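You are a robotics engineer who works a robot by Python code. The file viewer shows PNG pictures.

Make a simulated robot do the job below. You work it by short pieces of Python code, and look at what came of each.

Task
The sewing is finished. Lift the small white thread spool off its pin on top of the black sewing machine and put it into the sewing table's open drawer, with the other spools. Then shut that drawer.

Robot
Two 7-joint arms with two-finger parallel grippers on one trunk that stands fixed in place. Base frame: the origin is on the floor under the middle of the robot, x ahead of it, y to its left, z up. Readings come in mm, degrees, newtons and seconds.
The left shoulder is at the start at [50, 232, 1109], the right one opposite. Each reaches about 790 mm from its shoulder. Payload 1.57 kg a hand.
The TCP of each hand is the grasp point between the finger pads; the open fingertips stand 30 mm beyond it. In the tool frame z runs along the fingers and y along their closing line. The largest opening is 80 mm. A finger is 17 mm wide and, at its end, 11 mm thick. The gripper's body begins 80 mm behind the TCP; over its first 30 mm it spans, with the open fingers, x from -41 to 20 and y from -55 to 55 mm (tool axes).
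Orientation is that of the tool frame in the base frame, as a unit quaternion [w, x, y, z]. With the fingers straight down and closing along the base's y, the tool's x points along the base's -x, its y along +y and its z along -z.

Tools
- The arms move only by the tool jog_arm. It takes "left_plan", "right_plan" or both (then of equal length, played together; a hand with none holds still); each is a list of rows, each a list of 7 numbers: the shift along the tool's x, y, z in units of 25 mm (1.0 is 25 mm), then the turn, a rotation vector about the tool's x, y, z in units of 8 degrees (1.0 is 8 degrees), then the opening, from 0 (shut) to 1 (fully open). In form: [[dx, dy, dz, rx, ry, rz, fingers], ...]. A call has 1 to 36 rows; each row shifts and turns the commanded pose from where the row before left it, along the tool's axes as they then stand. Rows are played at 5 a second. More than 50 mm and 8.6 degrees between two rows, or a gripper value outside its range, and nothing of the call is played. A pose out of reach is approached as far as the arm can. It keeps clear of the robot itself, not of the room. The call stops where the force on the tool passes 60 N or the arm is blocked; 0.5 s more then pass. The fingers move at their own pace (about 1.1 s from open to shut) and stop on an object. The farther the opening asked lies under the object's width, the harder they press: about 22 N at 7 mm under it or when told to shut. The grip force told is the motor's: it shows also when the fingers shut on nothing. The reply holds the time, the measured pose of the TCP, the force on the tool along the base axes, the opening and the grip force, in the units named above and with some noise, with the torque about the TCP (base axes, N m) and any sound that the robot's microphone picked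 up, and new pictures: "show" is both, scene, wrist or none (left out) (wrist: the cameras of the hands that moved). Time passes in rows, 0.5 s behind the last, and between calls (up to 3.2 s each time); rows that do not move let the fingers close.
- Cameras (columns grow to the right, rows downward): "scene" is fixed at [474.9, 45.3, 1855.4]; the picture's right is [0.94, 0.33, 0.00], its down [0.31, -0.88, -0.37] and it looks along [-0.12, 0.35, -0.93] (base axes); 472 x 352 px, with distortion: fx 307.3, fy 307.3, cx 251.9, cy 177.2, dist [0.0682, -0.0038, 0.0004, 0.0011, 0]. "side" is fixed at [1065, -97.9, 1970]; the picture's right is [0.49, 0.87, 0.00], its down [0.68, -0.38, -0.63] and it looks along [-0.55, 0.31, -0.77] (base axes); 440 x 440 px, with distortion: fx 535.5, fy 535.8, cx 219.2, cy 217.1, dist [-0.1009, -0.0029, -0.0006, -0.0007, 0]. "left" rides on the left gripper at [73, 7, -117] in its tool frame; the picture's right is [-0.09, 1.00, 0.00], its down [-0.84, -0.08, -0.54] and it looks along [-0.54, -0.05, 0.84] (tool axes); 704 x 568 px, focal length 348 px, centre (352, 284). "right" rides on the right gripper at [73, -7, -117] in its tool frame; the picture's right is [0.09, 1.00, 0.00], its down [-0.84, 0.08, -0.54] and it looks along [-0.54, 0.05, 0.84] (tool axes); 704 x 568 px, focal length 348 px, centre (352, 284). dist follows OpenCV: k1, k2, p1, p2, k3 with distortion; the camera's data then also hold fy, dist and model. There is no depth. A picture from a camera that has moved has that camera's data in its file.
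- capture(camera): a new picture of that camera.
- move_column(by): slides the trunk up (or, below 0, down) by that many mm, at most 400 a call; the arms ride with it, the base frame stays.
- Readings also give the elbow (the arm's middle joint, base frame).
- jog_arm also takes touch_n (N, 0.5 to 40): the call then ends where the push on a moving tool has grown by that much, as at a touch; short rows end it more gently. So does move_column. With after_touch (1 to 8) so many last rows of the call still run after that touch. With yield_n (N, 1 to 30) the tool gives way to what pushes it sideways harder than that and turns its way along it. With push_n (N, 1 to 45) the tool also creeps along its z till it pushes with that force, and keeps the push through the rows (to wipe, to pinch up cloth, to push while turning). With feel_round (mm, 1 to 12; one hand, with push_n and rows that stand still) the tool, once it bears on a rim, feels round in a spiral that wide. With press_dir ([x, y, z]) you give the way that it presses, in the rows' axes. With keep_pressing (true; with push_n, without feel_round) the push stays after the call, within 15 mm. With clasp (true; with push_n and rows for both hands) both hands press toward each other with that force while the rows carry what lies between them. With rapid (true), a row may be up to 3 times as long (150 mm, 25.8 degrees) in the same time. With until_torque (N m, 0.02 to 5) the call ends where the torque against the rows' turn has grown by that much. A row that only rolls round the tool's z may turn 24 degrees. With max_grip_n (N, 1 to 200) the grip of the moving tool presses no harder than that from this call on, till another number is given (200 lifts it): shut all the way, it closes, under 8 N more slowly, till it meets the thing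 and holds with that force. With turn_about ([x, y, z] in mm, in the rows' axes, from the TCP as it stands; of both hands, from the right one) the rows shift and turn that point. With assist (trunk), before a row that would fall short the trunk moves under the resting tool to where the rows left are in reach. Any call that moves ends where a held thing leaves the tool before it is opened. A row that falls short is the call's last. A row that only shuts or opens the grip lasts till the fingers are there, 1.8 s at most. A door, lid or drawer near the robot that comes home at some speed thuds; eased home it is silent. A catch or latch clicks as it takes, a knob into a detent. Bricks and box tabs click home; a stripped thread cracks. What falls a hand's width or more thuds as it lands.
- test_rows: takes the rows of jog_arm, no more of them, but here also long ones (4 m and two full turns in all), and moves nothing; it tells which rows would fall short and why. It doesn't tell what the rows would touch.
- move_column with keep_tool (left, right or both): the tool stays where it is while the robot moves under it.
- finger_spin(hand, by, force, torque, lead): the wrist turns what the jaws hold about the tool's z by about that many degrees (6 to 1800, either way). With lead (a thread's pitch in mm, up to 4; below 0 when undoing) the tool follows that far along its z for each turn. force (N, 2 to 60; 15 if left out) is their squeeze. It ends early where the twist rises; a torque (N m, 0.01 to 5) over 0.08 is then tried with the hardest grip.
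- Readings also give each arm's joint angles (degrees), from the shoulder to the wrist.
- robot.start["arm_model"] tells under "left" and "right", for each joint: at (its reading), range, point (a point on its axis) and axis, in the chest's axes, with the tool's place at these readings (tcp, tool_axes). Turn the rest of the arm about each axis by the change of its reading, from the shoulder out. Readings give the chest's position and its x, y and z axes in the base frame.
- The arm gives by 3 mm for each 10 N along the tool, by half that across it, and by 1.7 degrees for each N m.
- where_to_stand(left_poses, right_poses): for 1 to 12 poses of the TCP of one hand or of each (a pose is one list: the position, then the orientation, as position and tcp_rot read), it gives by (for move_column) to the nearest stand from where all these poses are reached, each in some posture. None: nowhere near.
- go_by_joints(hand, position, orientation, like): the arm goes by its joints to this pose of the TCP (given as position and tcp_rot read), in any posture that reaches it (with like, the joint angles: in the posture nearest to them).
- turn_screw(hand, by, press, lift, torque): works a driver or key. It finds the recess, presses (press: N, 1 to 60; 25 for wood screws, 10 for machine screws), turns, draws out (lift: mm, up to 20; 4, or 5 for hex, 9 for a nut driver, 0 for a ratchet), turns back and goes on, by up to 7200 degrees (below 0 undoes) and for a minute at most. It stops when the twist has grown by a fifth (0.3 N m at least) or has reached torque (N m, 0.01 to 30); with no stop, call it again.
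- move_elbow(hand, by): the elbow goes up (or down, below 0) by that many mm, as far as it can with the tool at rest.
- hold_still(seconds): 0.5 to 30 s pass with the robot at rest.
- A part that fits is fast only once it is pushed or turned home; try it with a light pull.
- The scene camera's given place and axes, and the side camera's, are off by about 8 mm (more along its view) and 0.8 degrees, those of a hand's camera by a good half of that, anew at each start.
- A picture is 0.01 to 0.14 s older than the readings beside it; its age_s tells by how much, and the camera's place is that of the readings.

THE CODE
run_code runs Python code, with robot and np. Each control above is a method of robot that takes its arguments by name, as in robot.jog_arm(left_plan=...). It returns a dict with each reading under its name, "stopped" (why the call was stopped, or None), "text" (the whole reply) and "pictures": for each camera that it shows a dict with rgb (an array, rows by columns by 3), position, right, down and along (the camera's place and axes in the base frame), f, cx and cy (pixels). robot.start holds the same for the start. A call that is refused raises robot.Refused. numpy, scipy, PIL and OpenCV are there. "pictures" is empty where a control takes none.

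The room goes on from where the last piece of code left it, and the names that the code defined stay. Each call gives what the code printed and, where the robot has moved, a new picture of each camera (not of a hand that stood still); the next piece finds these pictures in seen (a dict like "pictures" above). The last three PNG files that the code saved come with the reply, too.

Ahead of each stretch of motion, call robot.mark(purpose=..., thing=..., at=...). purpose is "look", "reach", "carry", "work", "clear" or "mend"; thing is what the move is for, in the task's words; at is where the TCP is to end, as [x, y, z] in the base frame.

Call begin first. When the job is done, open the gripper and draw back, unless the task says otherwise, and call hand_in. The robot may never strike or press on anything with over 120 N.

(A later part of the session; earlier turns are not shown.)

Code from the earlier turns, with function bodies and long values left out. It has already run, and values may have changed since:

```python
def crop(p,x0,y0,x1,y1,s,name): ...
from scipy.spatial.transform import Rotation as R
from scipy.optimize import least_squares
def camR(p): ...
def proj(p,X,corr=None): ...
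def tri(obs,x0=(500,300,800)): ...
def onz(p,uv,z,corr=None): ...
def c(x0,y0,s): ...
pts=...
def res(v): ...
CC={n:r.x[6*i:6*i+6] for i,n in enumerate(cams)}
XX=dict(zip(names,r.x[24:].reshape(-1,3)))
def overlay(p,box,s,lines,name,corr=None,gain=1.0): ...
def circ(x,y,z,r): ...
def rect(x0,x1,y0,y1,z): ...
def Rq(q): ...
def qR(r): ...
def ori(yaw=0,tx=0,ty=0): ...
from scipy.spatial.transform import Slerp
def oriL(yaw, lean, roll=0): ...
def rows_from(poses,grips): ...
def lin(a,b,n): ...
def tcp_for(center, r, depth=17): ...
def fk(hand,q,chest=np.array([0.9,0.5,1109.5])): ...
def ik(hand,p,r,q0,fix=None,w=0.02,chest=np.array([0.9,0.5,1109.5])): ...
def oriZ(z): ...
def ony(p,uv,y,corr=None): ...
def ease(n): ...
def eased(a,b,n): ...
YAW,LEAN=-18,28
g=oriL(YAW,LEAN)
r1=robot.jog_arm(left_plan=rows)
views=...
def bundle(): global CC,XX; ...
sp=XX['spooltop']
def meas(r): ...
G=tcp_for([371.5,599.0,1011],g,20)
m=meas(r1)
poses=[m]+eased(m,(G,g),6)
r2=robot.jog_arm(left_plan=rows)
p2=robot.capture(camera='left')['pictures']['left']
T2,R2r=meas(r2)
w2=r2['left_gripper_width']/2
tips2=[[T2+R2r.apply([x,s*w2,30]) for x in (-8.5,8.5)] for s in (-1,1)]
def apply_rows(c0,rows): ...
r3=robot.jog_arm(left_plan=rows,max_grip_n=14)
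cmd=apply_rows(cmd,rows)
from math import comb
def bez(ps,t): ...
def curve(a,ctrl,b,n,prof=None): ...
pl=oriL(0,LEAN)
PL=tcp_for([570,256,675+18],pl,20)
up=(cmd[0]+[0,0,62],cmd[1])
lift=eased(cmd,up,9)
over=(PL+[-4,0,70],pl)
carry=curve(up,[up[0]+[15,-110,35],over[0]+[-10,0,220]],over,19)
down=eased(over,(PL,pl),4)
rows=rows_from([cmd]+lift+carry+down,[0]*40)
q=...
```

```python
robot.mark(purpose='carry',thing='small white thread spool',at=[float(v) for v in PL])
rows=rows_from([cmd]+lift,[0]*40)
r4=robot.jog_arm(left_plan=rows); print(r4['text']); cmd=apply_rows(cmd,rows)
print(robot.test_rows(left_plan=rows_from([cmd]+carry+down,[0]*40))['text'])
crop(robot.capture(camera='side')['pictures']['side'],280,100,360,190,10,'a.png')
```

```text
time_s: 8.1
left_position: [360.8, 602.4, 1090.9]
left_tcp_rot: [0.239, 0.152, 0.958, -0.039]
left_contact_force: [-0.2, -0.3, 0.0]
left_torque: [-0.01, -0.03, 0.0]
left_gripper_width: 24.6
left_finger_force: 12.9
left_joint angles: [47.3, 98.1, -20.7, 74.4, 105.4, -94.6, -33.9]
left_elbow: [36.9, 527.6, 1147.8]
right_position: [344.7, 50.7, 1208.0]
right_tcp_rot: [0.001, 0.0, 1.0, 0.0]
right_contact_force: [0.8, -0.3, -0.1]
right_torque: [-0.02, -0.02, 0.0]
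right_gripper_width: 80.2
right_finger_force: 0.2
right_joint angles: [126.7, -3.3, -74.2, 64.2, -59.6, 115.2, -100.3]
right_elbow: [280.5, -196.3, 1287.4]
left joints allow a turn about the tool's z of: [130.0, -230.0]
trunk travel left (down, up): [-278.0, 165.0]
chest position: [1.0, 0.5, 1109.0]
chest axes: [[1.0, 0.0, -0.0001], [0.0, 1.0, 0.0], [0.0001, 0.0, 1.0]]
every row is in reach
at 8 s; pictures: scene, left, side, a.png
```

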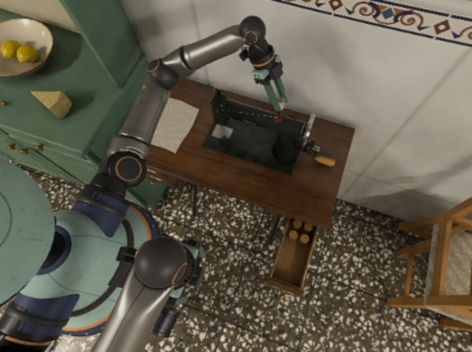

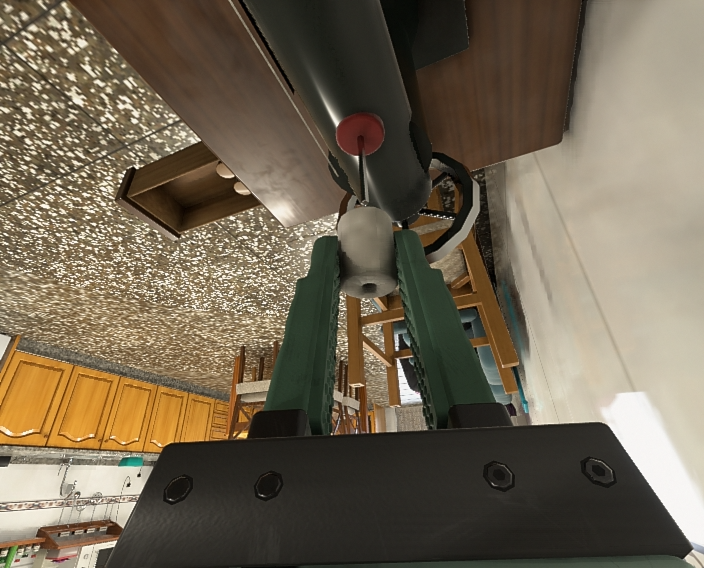

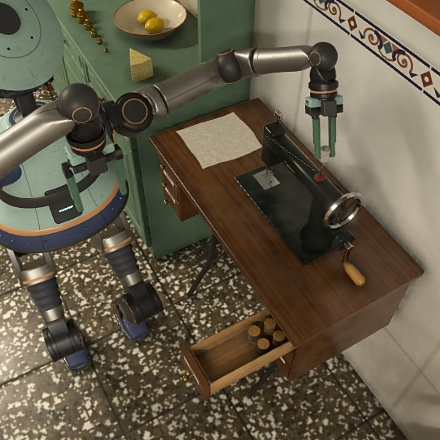

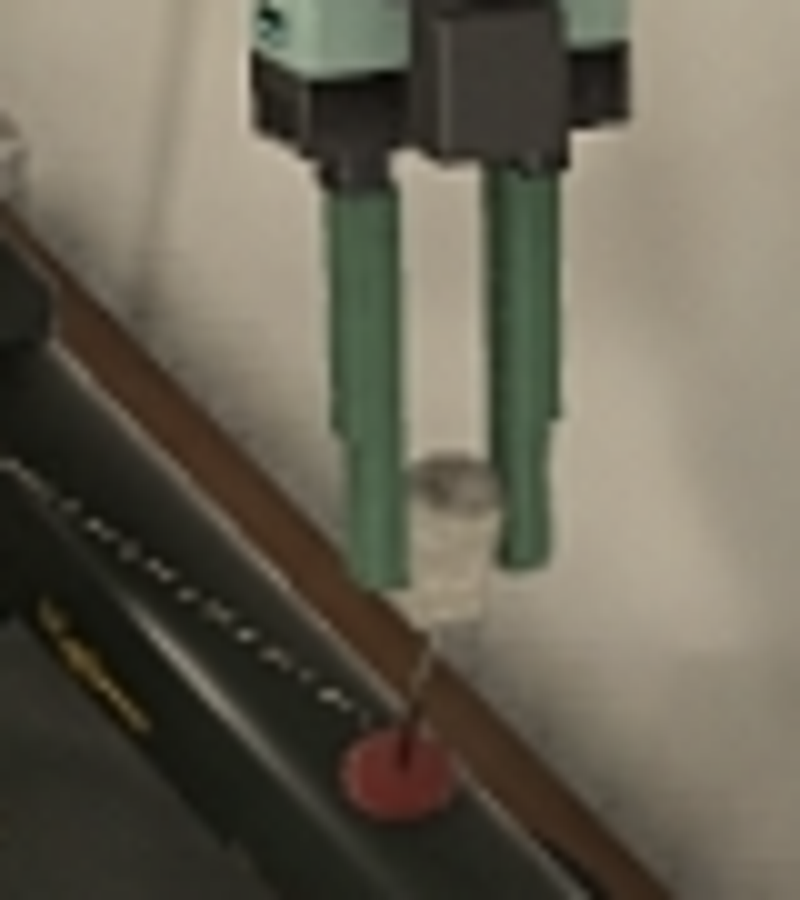

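```python
P4=dict(seen)
rows=rows_from([cmd]+carry,[0]*40)
r5=robot.jog_arm(left_plan=rows); print(r5['text']); cmd=apply_rows(cmd,rows); print(cmd[0])
```

```text
time_s: 12.2
left_position: [556.8, 256.2, 781.6]
left_tcp_rot: [0.242, 0.001, 0.97, 0.001]
left_contact_force: [-0.3, 0.8, 0.2]
left_torque: [-0.01, 0.0, 0.0]
left_gripper_width: 24.6
left_finger_force: 12.8
left_joint angles: [40.8, 38.8, -44.9, 91.7, 37.4, -75.4, 35.9]
left_elbow: [216.4, 405.3, 937.8]
right_position: [344.6, 50.8, 1208.0]
right_tcp_rot: [0.001, 0.0, 1.0, 0.0]
right_contact_force: [0.1, 0.4, 0.8]
right_torque: [0.02, 0.01, 0.02]
right_gripper_width: 80.2
right_finger_force: 0.0
right_joint angles: [126.7, -3.3, -74.2, 64.2, -59.6, 115.2, -100.3]
right_elbow: [280.5, -196.3, 1287.4]
left joints allow a turn about the tool's z of: [230.0, -180.0]
trunk travel left (down, up): [-278.0, 165.0]
chest position: [0.9, 0.5, 1109.0]
chest axes: [[1.0, 0.0, 0.0], [0.0, 1.0, 0.0], [0.0, 0.0, 1.0]]
[556.61056874 256.         780.65895186]
at 12 s; pictures: scene, left, side
```

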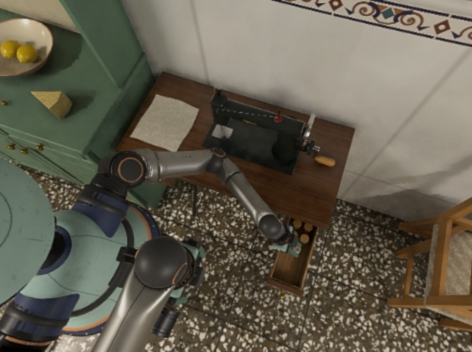

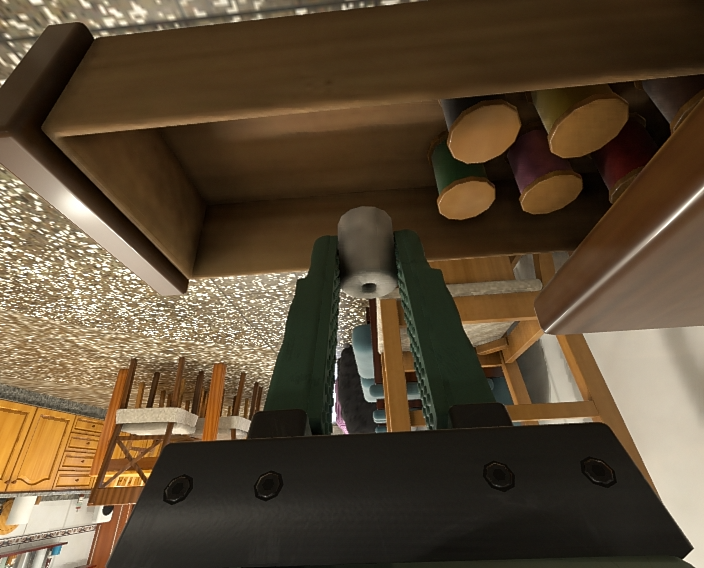

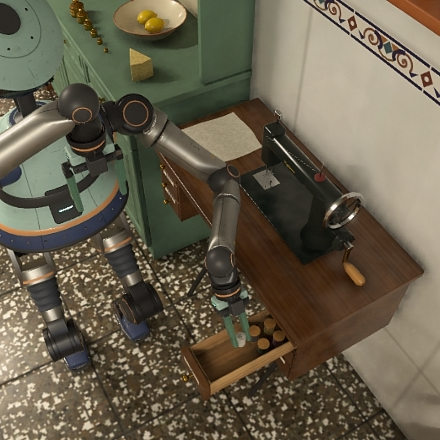

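```python
P5=dict(seen); p5=P5['left']
views['l5']=('left',p5)
a=np.array
pts['s1']['l5']=a([483.5,131.5]); pts['s2']['l5']=a([466.5,198.5]); pts['s3']['l5']=a([588,125]); pts['s4']['l5']=a([551,193])
pts['dFL']['l5']=a([50,133.]); pts['dFR']['l5']=a([189.5,278.])
bundle()
s2=XX['s2']; s1=XX['s1']
ls=[rect(514,617.5,142.5,380,731),rect(514,617.5,142.5,380,675),circ(*s2,16),circ(s2[0],s2[1],675,16),circ(*s1,16),[[510,138,731],[510,138,670],[510,380,670]]]
T5,R5=meas(r5); cen=T5+R5.apply([-0.5,0,21])
ls+=[circ(cen[0],cen[1],cen[2]+14.4,12.5),circ(cen[0],cen[1],cen[2]-18,12.5)]
overlay(p5,(0,0,704,360),2,ls,'a.png',CC['left'],1.7)
overlay(p5,(300,90,540,310),5,ls,'b.png',CC['left'],1.7)
```

```text
{'scene': array([ 0.13,  1.55, -1.53, -0.36, -0.  ,  0.07]), 'side': array([ 0.54, -2.61, -3.92, -0.31, -0.46, -0.08]), 'left': array([-6.36, -0.23, -0.77, -0.  ,  0.24,  0.18]), 'right': array([-0.88, -0.83, -0.83, -0.2 ,  0.16,  0.09])} 0.5906717050873406 [-0.   0.1 -1.3  0.3  0.4 -0.5  0.1  0.2 -0.3 -0.2 -0.4 -0.2  0.  -0.6 -0.4 -0.6]
spooltop [ 371.6  598.9 1025.3]
pintop [ 371.8  598.5 1039.4]
knob [565.4  96.5 703.5]
s1 [544.1 311.6 715.8]
s2 [586.9 312.4 716.5]
s3 [546.1 358.3 715.9]
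s4 [588.  358.7 716.9]
dFL [512.7 139.7 731.8]
dFR [620.3 139.7 732.9]
fTL [505.1 117.9 737. ]
fTR [628.2 117.2 738.9]
tabFR [647.7 362.  775.4]
tabBR [648.7 789.1 777.9]
bedFR [471.  510.2 786. ]
bedFL [109.7 506.8 794.4]
at 12 s; pictures: a.png, b.png
```

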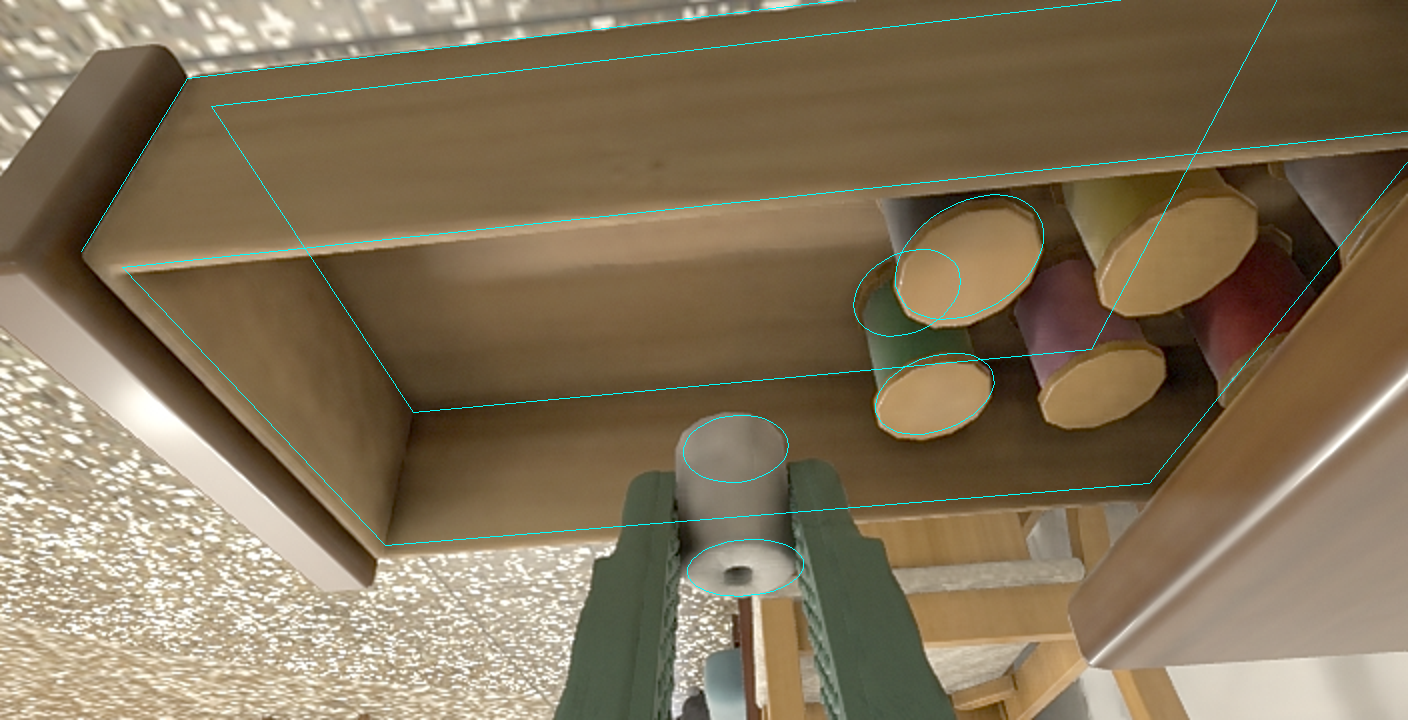

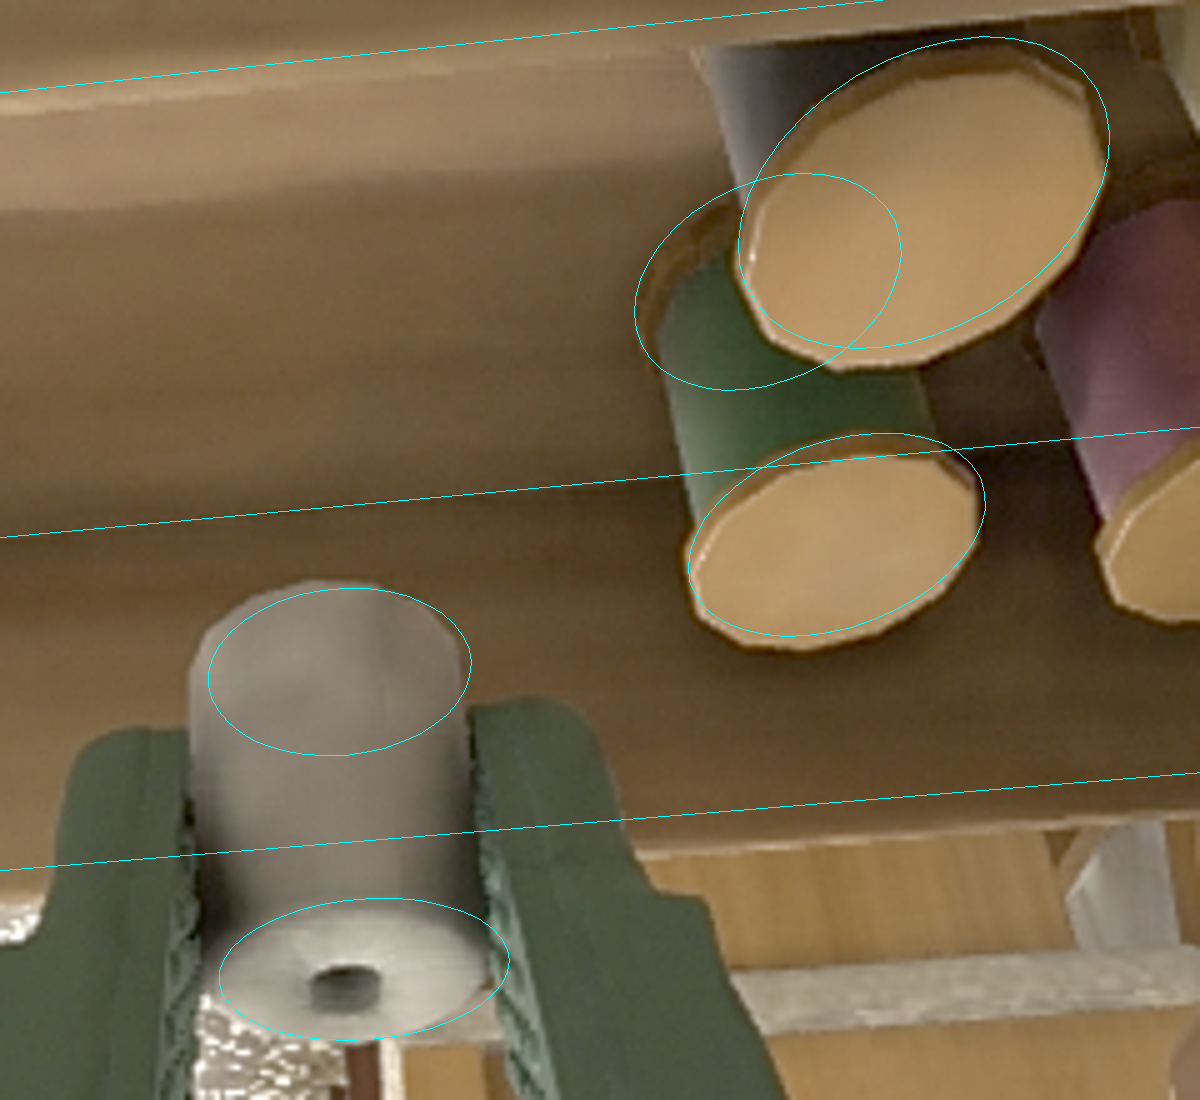

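```python
near=(np.array([559,258,718.5]),pl)
robot.mark(purpose='carry',thing='small white thread spool',at=[559,258,712])
rows=rows_from([cmd]+eased(cmd,near,6),[0]*40)
r6=robot.jog_arm(left_plan=rows); cmd=apply_rows(cmd,rows)
print(r6['stopped'],r6['left_position'],r6['left_contact_force'])
if r6['stopped'] is None and np.linalg.norm(r6['left_contact_force'])<2.5:
    rows=rows_from([cmd]+lin(cmd,(cmd[0]+[0,0,-10.5],cmd[1]),7),[0]*40)
    r7=robot.jog_arm(left_plan=rows,touch_n=2.0); print(r7['text'])
```

```text
None [558.3, 258.7, 716.6] [0.4, -0.8, 0.1]
time_s: 15.6
left_position: [558.7, 259.7, 711.0]
left_tcp_rot: [0.242, 0.001, 0.97, 0.001]
left_contact_force: [-0.6, 1.3, 1.2]
left_torque: [-0.01, -0.01, 0.01]
left_gripper_width: 24.6
left_finger_force: 12.8
left_joint angles: [36.9, 36.0, -48.0, 82.3, 33.8, -64.4, 34.9]
left_elbow: [209.4, 391.4, 920.8]
right_position: [344.6, 50.7, 1208.0]
right_tcp_rot: [0.001, 0.0, 1.0, 0.0]
right_contact_force: [-0.7, -0.5, -0.8]
right_torque: [0.01, 0.01, 0.02]
right_gripper_width: 80.2
right_finger_force: 0.0
right_joint angles: [126.6, -3.2, -74.3, 64.5, -59.7, 115.1, -100.2]
right_elbow: [283.1, -197.2, 1288.5]
left joints allow a turn about the tool's z of: [250.0, -180.0]
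trunk travel left (down, up): [-278.0, 164.0]
chest position: [0.1, -0.1, 1110.0]
chest axes: [[1.0, 0.0, 0.0001], [0.0, 1.0, 0.0], [-0.0001, 0.0, 1.0]]
stopped in row 7 (left hand): the force on the tool changed by as much as was asked; the commanded pose now lies on the row's line, as far along as the tool got
at 16 s; pictures: scene, left, side
```

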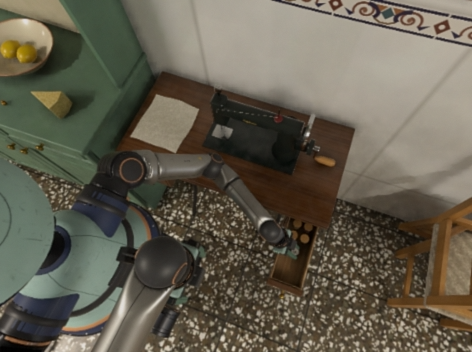

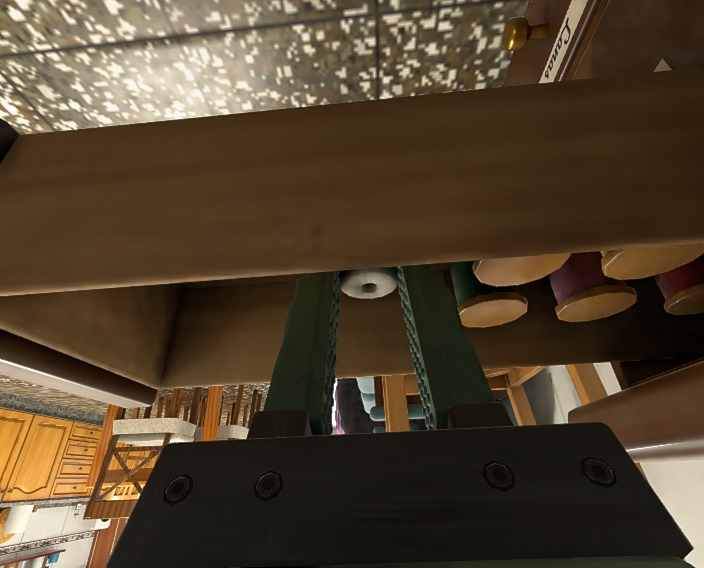

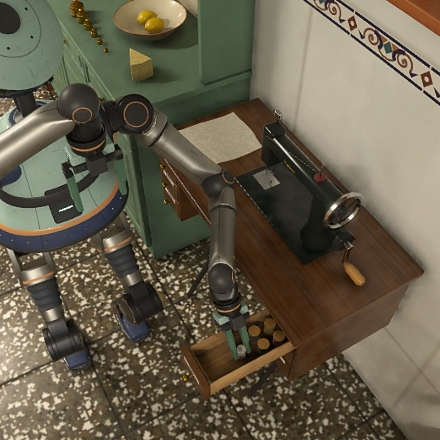

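```python
P7=dict(seen)
def onx(p,uv,x,corr=None):
    r=least_squares(lambda X:proj(p,[x,X[0],X[1]],corr)-uv,[350,650]); return np.array([x,*r.x]).round(1)
print('lower knob',onx(P7['left'],a([517,33]),565.5,CC['left']),'stem foot',onx(P7['left'],a([546,31]),565.5,CC['left']))
cmd=(np.array([559,258,711.]),pl)
out=(cmd[0]+[-4,1,50],pl)
robot.mark(purpose='clear',thing='small white thread spool',at=[float(v) for v in out[0]])
rows=[[0,0,0,0,0,0,0.44],[0,0,0,0,0,0,0.44]]+rows_from([cmd]+eased(cmd,out,5),[0.44]*9)
r8=robot.jog_arm(left_plan=rows); print(r8['text']); cmd=apply_rows(cmd,rows)
crop(robot.capture(camera='side')['pictures']['side'],165,290,315,410,7,'a.png')
```

```text
lower knob [565.5 367.3 531.4] stem foot [565.5 385.3 532.9]
time_s: 17.6
left_position: [554.3, 260.7, 763.0]
left_tcp_rot: [0.242, 0.001, 0.97, 0.001]
left_contact_force: [0.1, 0.6, 0.2]
left_torque: [0.01, 0.0, 0.0]
left_gripper_width: 35.8
left_finger_force: 0.0
left_joint angles: [39.0, 39.1, -45.7, 90.2, 36.6, -72.2, 35.8]
left_elbow: [214.1, 405.1, 935.3]
right_position: [344.6, 50.8, 1208.0]
right_tcp_rot: [0.001, 0.0, 1.0, 0.0]
right_contact_force: [-0.3, -0.7, -1.2]
right_torque: [-0.03, 0.0, -0.02]
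right_gripper_width: 80.2
right_finger_force: 0.1
right_joint angles: [126.6, -3.2, -74.3, 64.5, -59.7, 115.1, -100.2]
right_elbow: [282.6, -196.9, 1290.7]
left joints allow a turn about the tool's z of: [230.0, -180.0]
trunk travel left (down, up): [-278.0, 164.0]
chest position: [0.2, -0.1, 1110.0]
chest axes: [[1.0, 0.0, 0.0], [0.0, 1.0, 0.0], [0.0, 0.0, 1.0]]
at 18 s; pictures: scene, left, side, a.png
```

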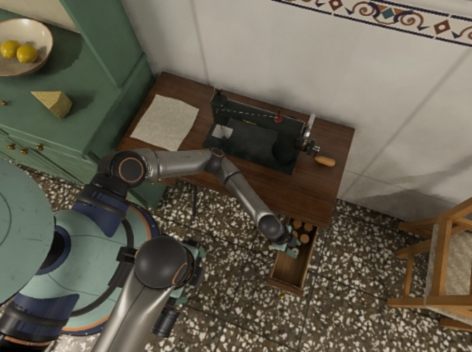

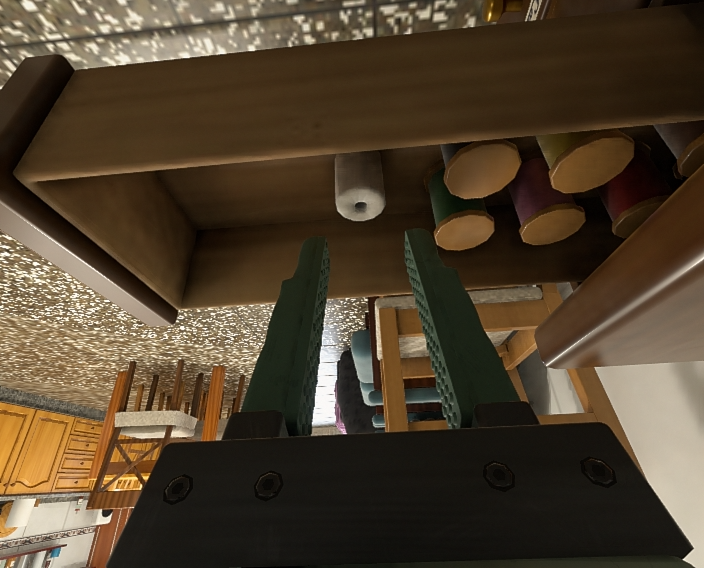

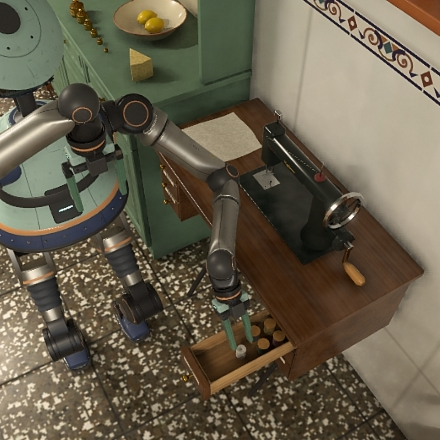

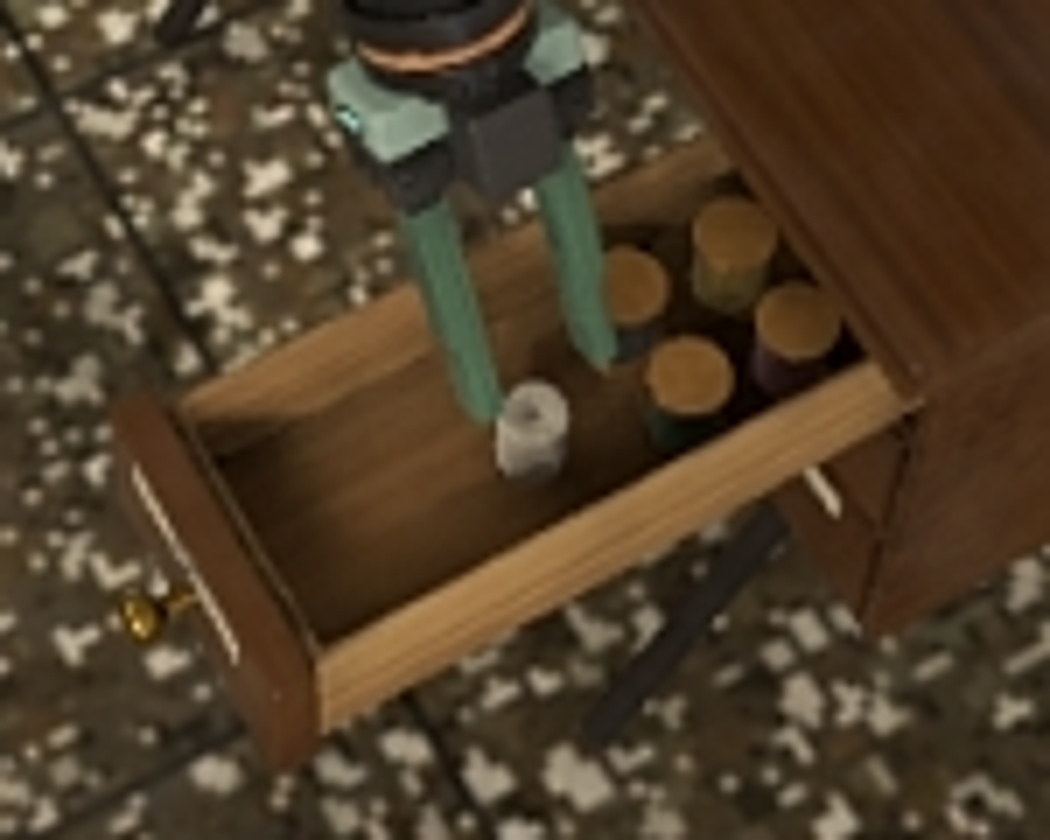

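```python
def minrot(r,z):
    z=np.array(z,float); z/=np.linalg.norm(z); z0=r.apply([0,0,1]); ax=np.cross(z0,z)
    return R.from_rotvec(ax/np.linalg.norm(ax)*np.arccos(z0@z))*r
PU=minrot(pl,[0.42,0.48,-0.77]); print(PU.as_matrix().round(2))
def grid(x,y,z,n=(3,3,12)): return np.array(np.meshgrid(np.linspace(*x,n[0]),np.linspace(*y,n[1]),np.linspace(*z,n[2]))).reshape(3,-1).T
def hand_pts(w):
    return {'fing':np.vstack([grid((-8.5,8.5),(w/2,w/2+11),(0,30)),grid((-8.5,8.5),(-w/2-11,-w/2),(0,30)),grid((-11,11),(-w/2-16,w/2+16),(-80,5))]),
            'body':grid((-41,20),(-58,58),(-150,-80),(6,10,6)),'cam':grid((45,105),(-25,40),(-155,-95),(5,5,5))}
def boxd(X,lo,hi): return np.linalg.norm(np.maximum(0,np.maximum(np.array(lo)-X,X-np.array(hi))),axis=1).min()
def clear(ps,w,dy=0):
    bx={'front':([504,118+dy,665],[629,139+dy,739]),'wall':([509,138+dy,669],[516,400,733]),'knob':([556,87+dy,694],[575,118+dy,713]),'top':([-200,361,752],[649,790,778])}
    return {b:{k:round(boxd(ps[0]+ps[1].apply(v),*bx[b])) for k,v in hand_pts(w).items()} for b in bx}
CP=np.array([-4,10,30.])   # the pushing corner of the shut fingers
def push_pose(y,x=538,z=706): return (np.array([x,y,z])-PU.apply(CP),PU)
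pp=push_pose(104)
N=14
hop=curve(cmd,[cmd[0]+[0,-50,48],pp[0]+[0,-22,135]],pp,N)
gr=list(np.clip(0.44-0.075*np.arange(1,N+1),0,1))
for ps,gg in zip(hop,[0.44,0.44]+gr): print(ps[0].round(),{b:min(v.values()) for b,v in clear(ps,gg*80).items()})
print(clear(push_pose(389),0,272))
rows=rows_from([cmd]+hop+lin(pp,push_pose(398),10),gr+[0]*20)
print(max(np.linalg.norm(x[:3])*25 for x in rows),robot.test_rows(left_plan=rows)['text'])
q=np.array(r8['left_joint angles'])
for ps in hop[3::2]+lin(pp,push_pose(390),4):
    q,e=ik('left',ps[0],ps[1],q); J=fk('left',q)[2]; print(ps[0].round(),q.round(),round(e,1),J[3].round(),J[5].round())
```

```text
[[-0.88 -0.23  0.42]
 [ 0.    0.88  0.48]
 [-0.48  0.42 -0.77]]
[555. 257. 763.] {'front': 85, 'wall': 38, 'knob': 112, 'top': 66}
[555. 249. 769.] {'front': 79, 'wall': 41, 'knob': 106, 'top': 77}
[554. 237. 778.] {'front': 73, 'wall': 46, 'knob': 101, 'top': 93}
[552. 219. 789.] {'front': 63, 'wall': 49, 'knob': 92, 'top': 114}
[549. 197. 799.] {'front': 50, 'wall': 52, 'knob': 83, 'top': 140}
[545. 171. 807.] {'front': 41, 'wall': 55, 'knob': 74, 'top': 168}
[540. 143. 811.] {'front': 39, 'wall': 55, 'knob': 68, 'top': 198}
[534. 115. 807.] {'front': 36, 'wall': 53, 'knob': 64, 'top': 227}
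[529.  93. 793.] {'front': 29, 'wall': 46, 'knob': 51, 'top': 248}
[526.  81. 771.] {'front': 17, 'wall': 40, 'knob': 34, 'top': 258}
[525.  79. 751.] {'front': 16, 'wall': 38, 'knob': 17, 'top': 260}
[524.  79. 736.] {'front': 15, 'wall': 37, 'knob': 10, 'top': 260}
[524.  80. 726.] {'front': 14, 'wall': 35, 'knob': 9, 'top': 260}
[524.  81. 723.] {'front': 13, 'wall': 35, 'knob': 9, 'top': 260}
{'front': {'fing': 0, 'body': 71, 'cam': 93}, 'wall': {'fing': 23, 'body': 87, 'cam': 109}, 'knob': {'fing': 9, 'body': 98, 'cam': 132}, 'top': {'fing': 0, 'body': 12, 'cam': 5}}
29.40000000000003 every row is in reach
[552. 219. 789.] [ 43.  33. -49.  94.  29. -84.  43.] 0.0 [236. 380. 932.] [453. 199. 973.]
[545. 171. 807.] [ 47.  24. -54.  93.  23. -94.  50.] 0.0 [261. 340. 932.] [447. 130. 988.]
[534. 115. 807.] [  50.   13.  -60.   88.   16. -102.   56.] 0.0 [281. 284. 931.] [439.  52. 983.]
[526.  81. 771.] [  50.    5.  -66.   77.   10. -102.   60.] 0.0 [281. 239. 924.] [434.  -1. 941.]
[524.  79. 736.] [ 48.   1. -69.  68.   7. -99.  63.] 0.0 [275. 219. 918.] [435. -17. 900.]
[524.  81. 723.] [ 48.  -0. -70.  64.   6. -98.  64.] 0.0 [273. 213. 917.] [436. -20. 885.]
[524. 152. 723.] [ 46.  13. -68.  76.   8. -97.  61.] 0.0 [264. 278. 911.] [436.  52. 885.]
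[524. 224. 723.] [ 44.  24. -66.  83.  10. -94.  59.] 0.0 [248. 336. 915.] [436. 123. 885.]
[524. 295. 723.] [ 42.  34. -63.  87.  13. -88.  56.] 0.0 [227. 384. 927.] [436. 195. 885.]
[524. 367. 723.] [ 41.  44. -61.  87.  16. -80.  52.] 0.0 [205. 423. 944.] [436. 266. 885.]
at 18 s; pictures: scene, side
```

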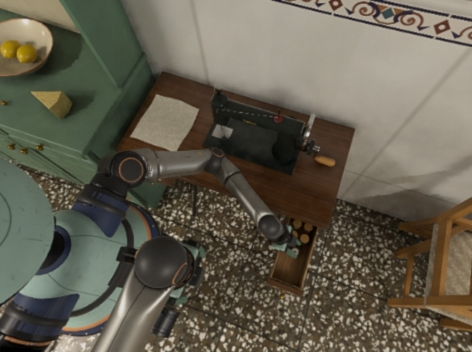

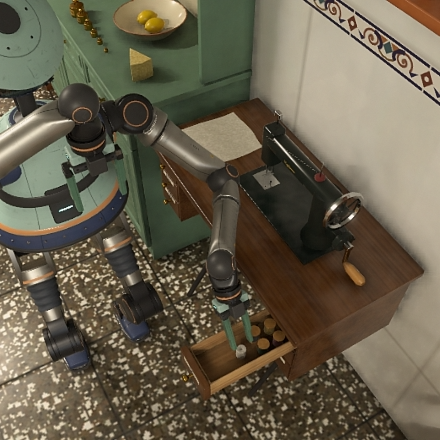

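```python
for z,roll in [([0.42,0.62,-0.66],0),([0.42,0.66,-0.62],0),([0.45,0.68,-0.58],0),([0.42,0.66,-0.62],-20),([0.45,0.68,-0.58],-20)]:
    PU=minrot(pl,z)*R.from_euler('z',roll,degrees=True)
    F=hand_pts(0)['fing']; CP=F[np.argmax(PU.apply(F)[:,1])]
    def push_pose(y,x=532,z=695):
        p=np.array([x,y,z])-PU.apply([0,0,30]); p[1]=y-PU.apply(CP)[1]; return (p,PU)
    pp=push_pose(106)
    hop=curve(cmd,[cmd[0]+[0,-50,42],pp[0]+[0,-26,145]],pp,N)
    rows=rows_from([cmd]+hop+lin(pp,push_pose(398),10),gr+[0]*20)
    print(z,roll,CP,PU.apply([1,0,0]).round(2),robot.test_rows(left_plan=rows)['text'])
    print('  hop',[min(min(v.values()) for v in clear(ps,gg*80).values()) for ps,gg in zip(hop,[0.44,0.44]+gr)])
    e_=clear(push_pose(392),0,274); print('  end',e_['top'],e_['knob'])
    q=np.array(r8['left_joint angles'])
    for ps in hop[5::4]: q,e=ik('left',ps[0],ps[1],q)
    J=fk('left',q)[2]; print('  ',q.round(),round(e,1),J[3].round(),J[5].round())
    for ps in lin(pp,push_pose(390),3): q,e=ik('left',ps[0],ps[1],q)
    J=fk('left',q)[2]; print('  ',q.round(),round(e,1),J[3].round(),J[5].round())
```

```text
[0.42, 0.62, -0.66] 0 [ 8.5 11.  30. ] [-0.85  0.02 -0.52] every row is in reach
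  hop [38, 41, 45, 48, 48, 38, 36, 33, 26, 16, 16, 13, 13, 12]
  end {'fing': 5, 'body': 11, 'cam': 22} {'fing': 13, 'body': 95, 'cam': 133}
   [  48.   -8.  -73.   52.   -0. -100.   68.] 0.0 [269. 174. 919.] [431. -52. 854.]
   [ 41.  39. -67.  84.   6. -86.  60.] 0.0 [216. 403. 934.] [431. 232. 854.]
[0.42, 0.66, -0.62] 0 [ 8.5 11.  30. ] [-0.84  0.03 -0.54] every row is in reach
  hop [38, 41, 45, 48, 48, 38, 36, 33, 26, 16, 15, 13, 13, 12]
  end {'fing': 8, 'body': 10, 'cam': 28} {'fing': 13, 'body': 94, 'cam': 133}
   [  48.  -11.  -75.   46.   -2. -100.   69.] 0.0 [267. 159. 922.] [431. -61. 844.]
   [ 42.  37. -69.  82.   4. -88.  62.] 0.0 [220. 395. 931.] [431. 223. 844.]
[0.45, 0.68, -0.58] 0 [ 8.5 11.  30. ] [-0.82  0.05 -0.58] every row is in reach
  hop [38, 41, 45, 48, 48, 37, 35, 32, 26, 16, 15, 13, 13, 12]
  end {'fing': 10, 'body': 9, 'cam': 30} {'fing': 13, 'body': 95, 'cam': 134}
   [  47.  -12.  -76.   45.   -5. -100.   71.] 0.0 [263. 154. 920.] [424. -66. 834.]
   [ 41.  37. -71.  82.   0. -88.  65.] 0.0 [219. 394. 928.] [424. 218. 834.]
[0.42, 0.66, -0.62] -20 [-8.5 11.  30. ] [-0.68 -0.23 -0.7 ] every row is in reach
  hop [38, 41, 45, 48, 47, 38, 37, 34, 26, 19, 16, 11, 12, 12]
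  end {'fing': 8, 'body': 12, 'cam': 43} {'fing': 12, 'body': 95, 'cam': 130}
   [ 46. -12. -70.  46.  -8. -99.  86.] 0.0 [261. 155. 917.] [431. -62. 844.]
   [ 38.  35. -63.  82.  -0. -89.  78.] 0.0 [212. 389. 918.] [431. 222. 844.]
[0.45, 0.68, -0.58] -20 [-8.5 11.  30. ] [-0.64 -0.2  -0.74] every row is in reach
  hop [38, 41, 45, 48, 47, 38, 37, 34, 25, 18, 16, 11, 12, 12]
  end {'fing': 10, 'body': 12, 'cam': 45} {'fing': 12, 'body': 96, 'cam': 131}
   [ 45. -12. -71.  44. -11. -99.  88.] 0.0 [257. 151. 914.] [424. -67. 834.]
   [ 37.  35. -64.  82.  -4. -89.  81.] 0.0 [210. 388. 915.] [424. 217. 834.]
at 18 s; pictures: scene, side
```

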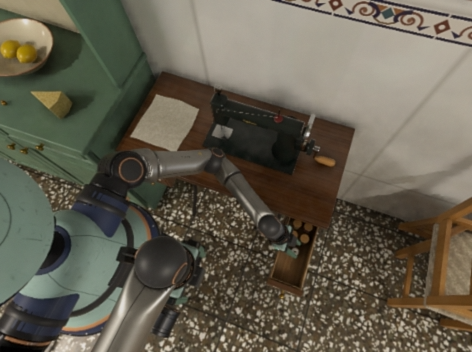

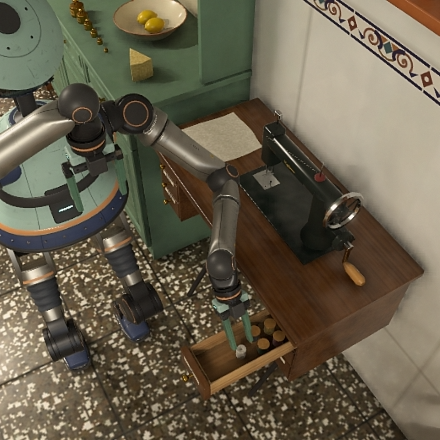

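```python
PA=minrot(pl,[0.42,0.64,-0.64]); PB=minrot(PA,[0.28,0.81,-0.52])
slp=Slerp([0,1],R.concatenate([PA,PB]))
CP=np.array([5,8,29.])
def push_pose(y):
    r=slp(float(np.clip((y-125)/(370-125),0,1)))
    return (np.array([526,y,699.])-r.apply(CP),r)
pp=push_pose(104)
hop=curve(cmd,[cmd[0]+[0,-50,40],pp[0]+[0,-28,145]],pp,N)
ch=[min(min(v.values()) for v in clear(ps,gg*80).values()) for ps,gg in zip(hop,[0.44,0.44]+gr)]
e_=clear(push_pose(391),0,273); print(ch,e_['top'],e_['knob'])
t=robot.test_rows(left_plan=rows_from([cmd]+hop+[push_pose(y) for y in np.linspace(120,398,12)],gr+[0]*20))['text']; print(t)
if t=='every row is in reach' and min(ch)>=10 and min(e_['top'].values())>=14:
    robot.mark(purpose='reach',thing="sewing table's open drawer",at=[float(v) for v in pp[0]])
    rows=rows_from([cmd]+hop,gr)
    r9=robot.jog_arm(left_plan=rows); print(r9['text']); cmd=apply_rows(cmd,rows); print(cmd[0])
    crop(robot.capture(camera='side')['pictures']['side'],130,280,310,410,6,'a.png')
    crop(robot.capture(camera='scene')['pictures']['scene'],230,200,350,330,8,'b.png')
```

```text
[38, 41, 45, 48, 47, 37, 36, 34, 27, 16, 15, 12, 12, 11] {'fing': 14, 'body': 29, 'cam': 52} {'fing': 10, 'body': 85, 'cam': 124}
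every row is in reach
time_s: 20.8
left_position: [521.2, 80.8, 715.2]
left_tcp_rot: [0.262, -0.082, 0.902, 0.332]
left_contact_force: [-0.8, 0.4, -0.9]
left_torque: [0.03, 0.01, -0.01]
left_gripper_width: 0.8
left_finger_force: 0.1
left_joint angles: [48.0, -8.9, -73.4, 48.6, -1.5, -99.4, 67.5]
left_elbow: [268.3, 165.4, 922.4]
right_position: [344.6, 50.8, 1208.0]
right_tcp_rot: [0.001, 0.0, 1.0, 0.0]
right_contact_force: [-0.2, 0.2, -0.5]
right_torque: [0.03, -0.01, 0.01]
right_gripper_width: 80.2
right_finger_force: 0.0
right_joint angles: [126.7, -3.2, -74.3, 64.4, -59.7, 115.1, -100.2]
right_elbow: [282.6, -196.9, 1290.7]
left joints allow a turn about the tool's z of: [260.0, -20.0]
trunk travel left (down, up): [-278.0, 164.0]
chest position: [0.2, -0.1, 1109.5]
chest axes: [[1.0, 0.0, 0.0], [0.0, 1.0, 0.0], [0.0, 0.0, 1.0]]
[520.61999916  79.13666006 715.81873711]
at 21 s; pictures: scene, left, side, a.png, b.png
```

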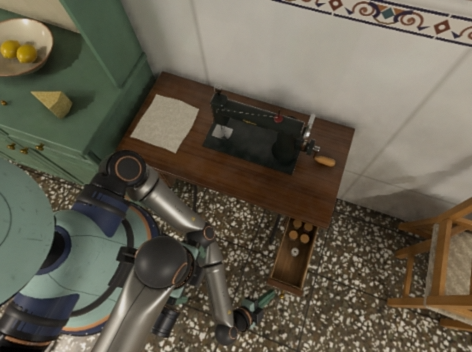

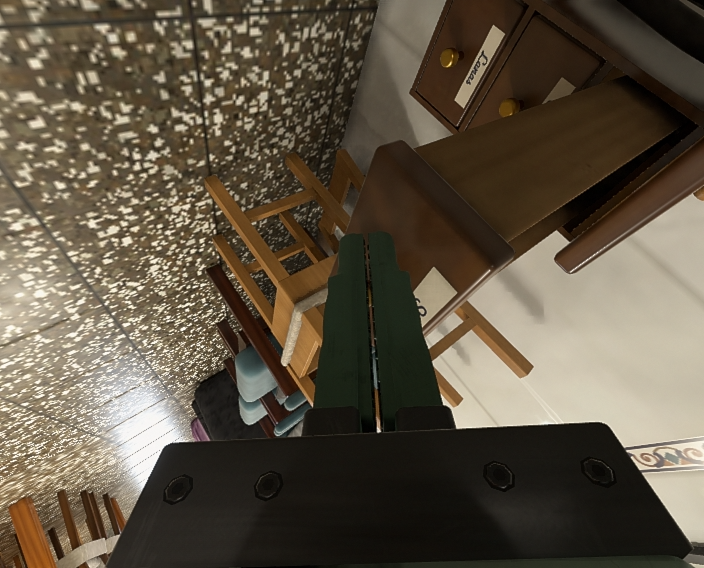

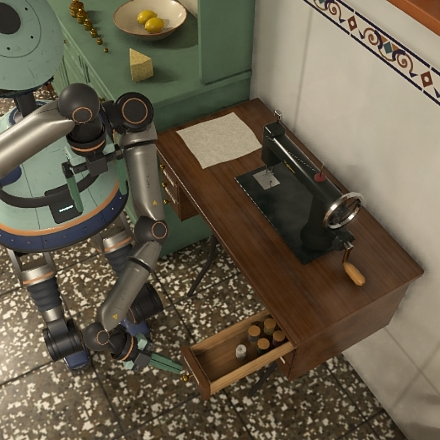

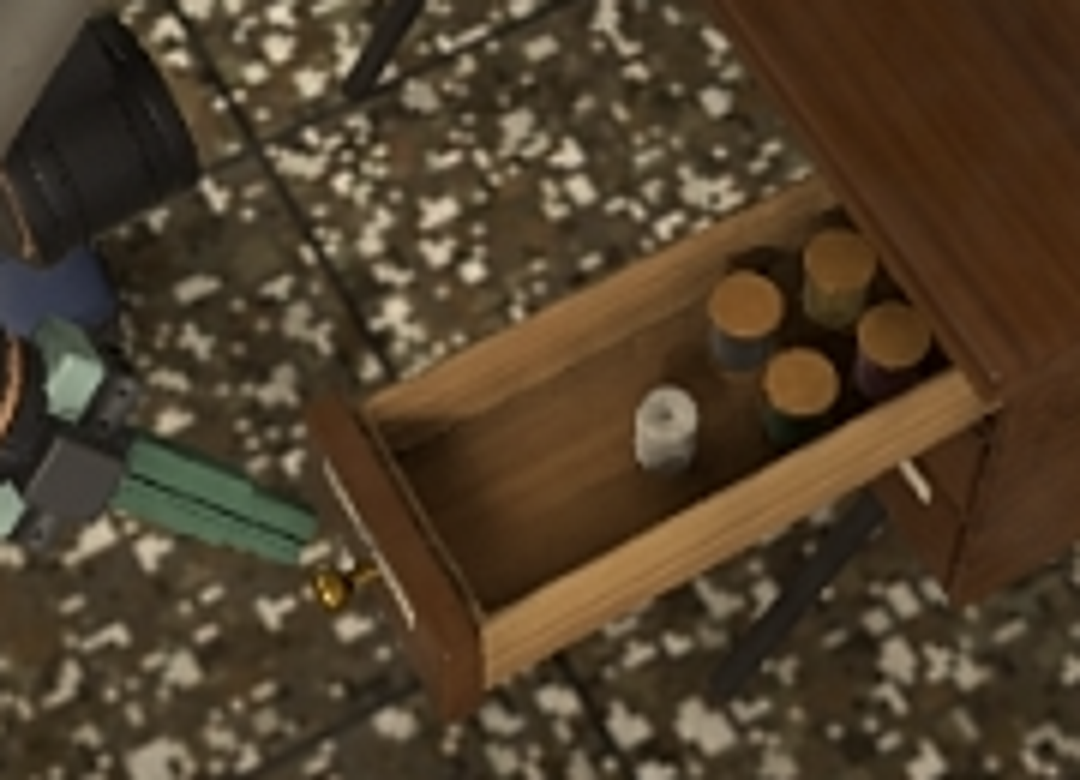

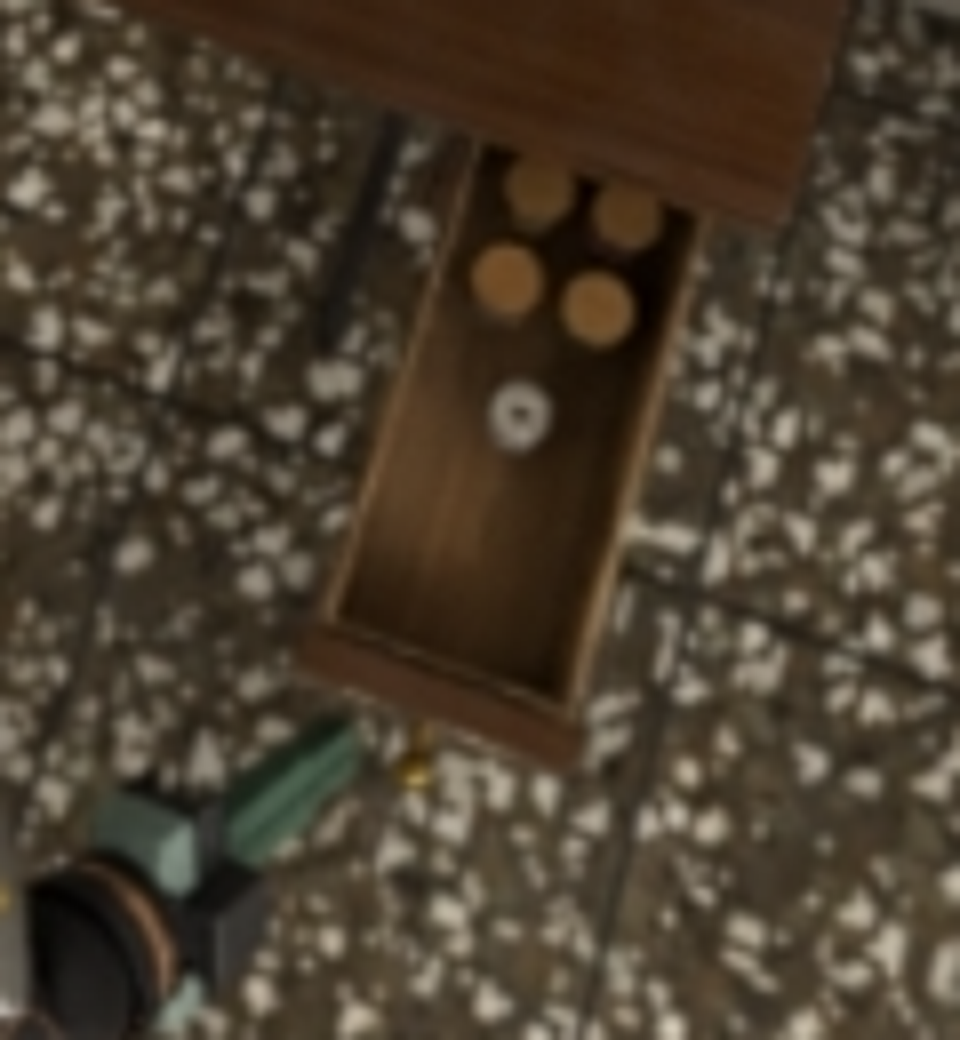

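```python
P9=dict(seen)
k3=tri([(P9['left'],a([448.5,58.5]),CC['left']),(P7['left'],a([517,33]),CC['left'])],(565,367,531)); print(k3)
print(onx(P9['left'],a([508.5,108]),565.5,CC['left']))
steps=np.array([3,5,5,5,6,9,12,15,17,18,18,18,18,18,18,18,17,15,12,9,7,5.]); print(steps.sum())
ys=104+np.cumsum(steps)*(370-104)/steps.sum()
rows=rows_from([cmd]+[push_pose(y) for y in ys],[0]*40)
robot.mark(purpose='work',thing="sewing table's open drawer",at=[float(v) for v in push_pose(389)[0]])
r10=robot.jog_arm(left_plan=rows); print(r10['text']); cmd=apply_rows(cmd,rows); print(cmd[0])
```

```text
(array([569. , 370. , 525.4]), array([ 0.1, -1.1, -0.1,  0.7]))
[565.5 360.8 617.2]
268.0
time_s: 25.6
left_position: [525.9, 343.4, 711.0]
left_tcp_rot: [0.224, -0.124, 0.863, 0.437]
left_contact_force: [0.0, -0.7, -1.0]
left_torque: [-0.01, 0.02, -0.05]
left_gripper_width: 0.6
left_finger_force: 0.0
left_joint angles: [45.4, 23.7, -71.4, 64.5, 0.1, -97.5, 61.9]
left_elbow: [251.6, 334.8, 918.5]
right_position: [344.8, 50.8, 1208.0]
right_tcp_rot: [0.001, 0.0, 1.0, 0.0]
right_contact_force: [0.3, 0.9, -0.5]
right_torque: [0.01, 0.01, 0.0]
right_gripper_width: 80.2
right_finger_force: 0.1
right_joint angles: [126.5, -3.1, -74.3, 64.6, -59.7, 115.0, -100.1]
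right_elbow: [283.0, -197.2, 1290.7]
left joints allow a turn about the tool's z of: [260.0, -140.0]
trunk travel left (down, up): [-278.0, 164.0]
chest position: [0.3, -0.0, 1110.5]
chest axes: [[1.0, 0.0, -0.0001], [0.0, 1.0, -0.0001], [0.0001, 0.0001, 1.0]]
[525.51950943 341.94599426 710.94746379]
at 26 s; pictures: scene, left, side
```

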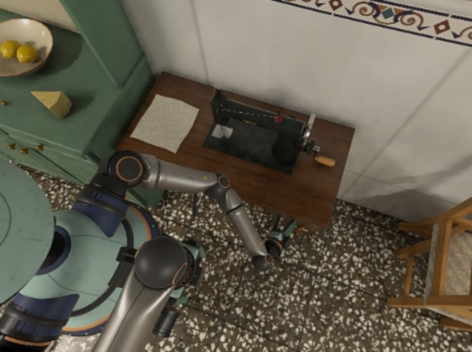

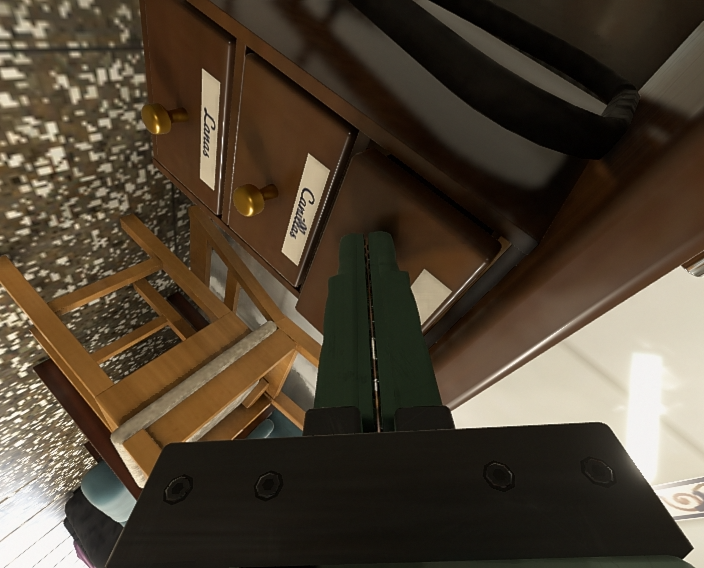

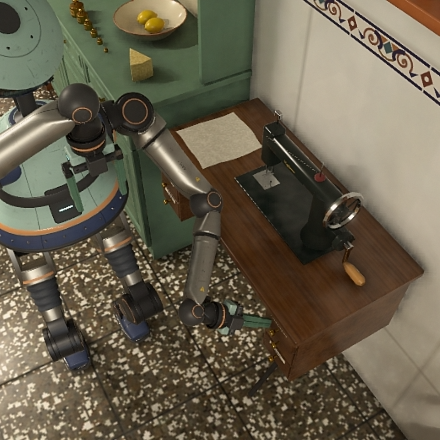

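```python
P10=dict(seen)
rows=rows_from([cmd]+[push_pose(y) for y in np.linspace(370,399,12)[1:]],[0]*40)
r11=robot.jog_arm(left_plan=rows,touch_n=10); print(r11['text'])
p11=robot.capture(camera='left')['pictures']['left']
overlay(p11,(130,0,600,400),3,[],'a.png',None,1.8)
crop(robot.capture(camera='side')['pictures']['side'],220,290,330,400,8,'b.png')
```

```text
time_s: 28.1
left_position: [524.5, 356.6, 711.5]
left_tcp_rot: [0.225, -0.122, 0.863, 0.436]
left_contact_force: [1.2, -3.3, 2.2]
left_torque: [0.04, 0.01, -0.04]
left_gripper_width: 0.6
left_finger_force: 0.0
left_joint angles: [44.9, 25.7, -70.7, 65.6, 0.0, -96.2, 61.3]
left_elbow: [248.0, 341.4, 922.5]
right_position: [344.6, 50.4, 1208.1]
right_tcp_rot: [0.001, 0.0, 1.0, 0.0]
right_contact_force: [0.9, -0.6, -0.6]
right_torque: [-0.04, 0.02, -0.01]
right_gripper_width: 80.2
right_finger_force: 0.1
right_joint angles: [126.5, -3.1, -74.3, 64.6, -59.7, 115.0, -100.1]
right_elbow: [283.0, -197.2, 1290.7]
left joints allow a turn about the tool's z of: [260.0, -140.0]
trunk travel left (down, up): [-279.0, 164.0]
chest position: [0.1, -0.3, 1110.5]
chest axes: [[1.0, 0.0, 0.0001], [0.0, 1.0, 0.0003], [-0.0001, -0.0003, 1.0]]
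heard: thud
stopped in row 10 (left hand): the force on the tool changed by as much as was asked; the commanded pose now lies on the row's line, as far along as the tool got
at 28 s; pictures: scene, left, side, a.png, b.png
```

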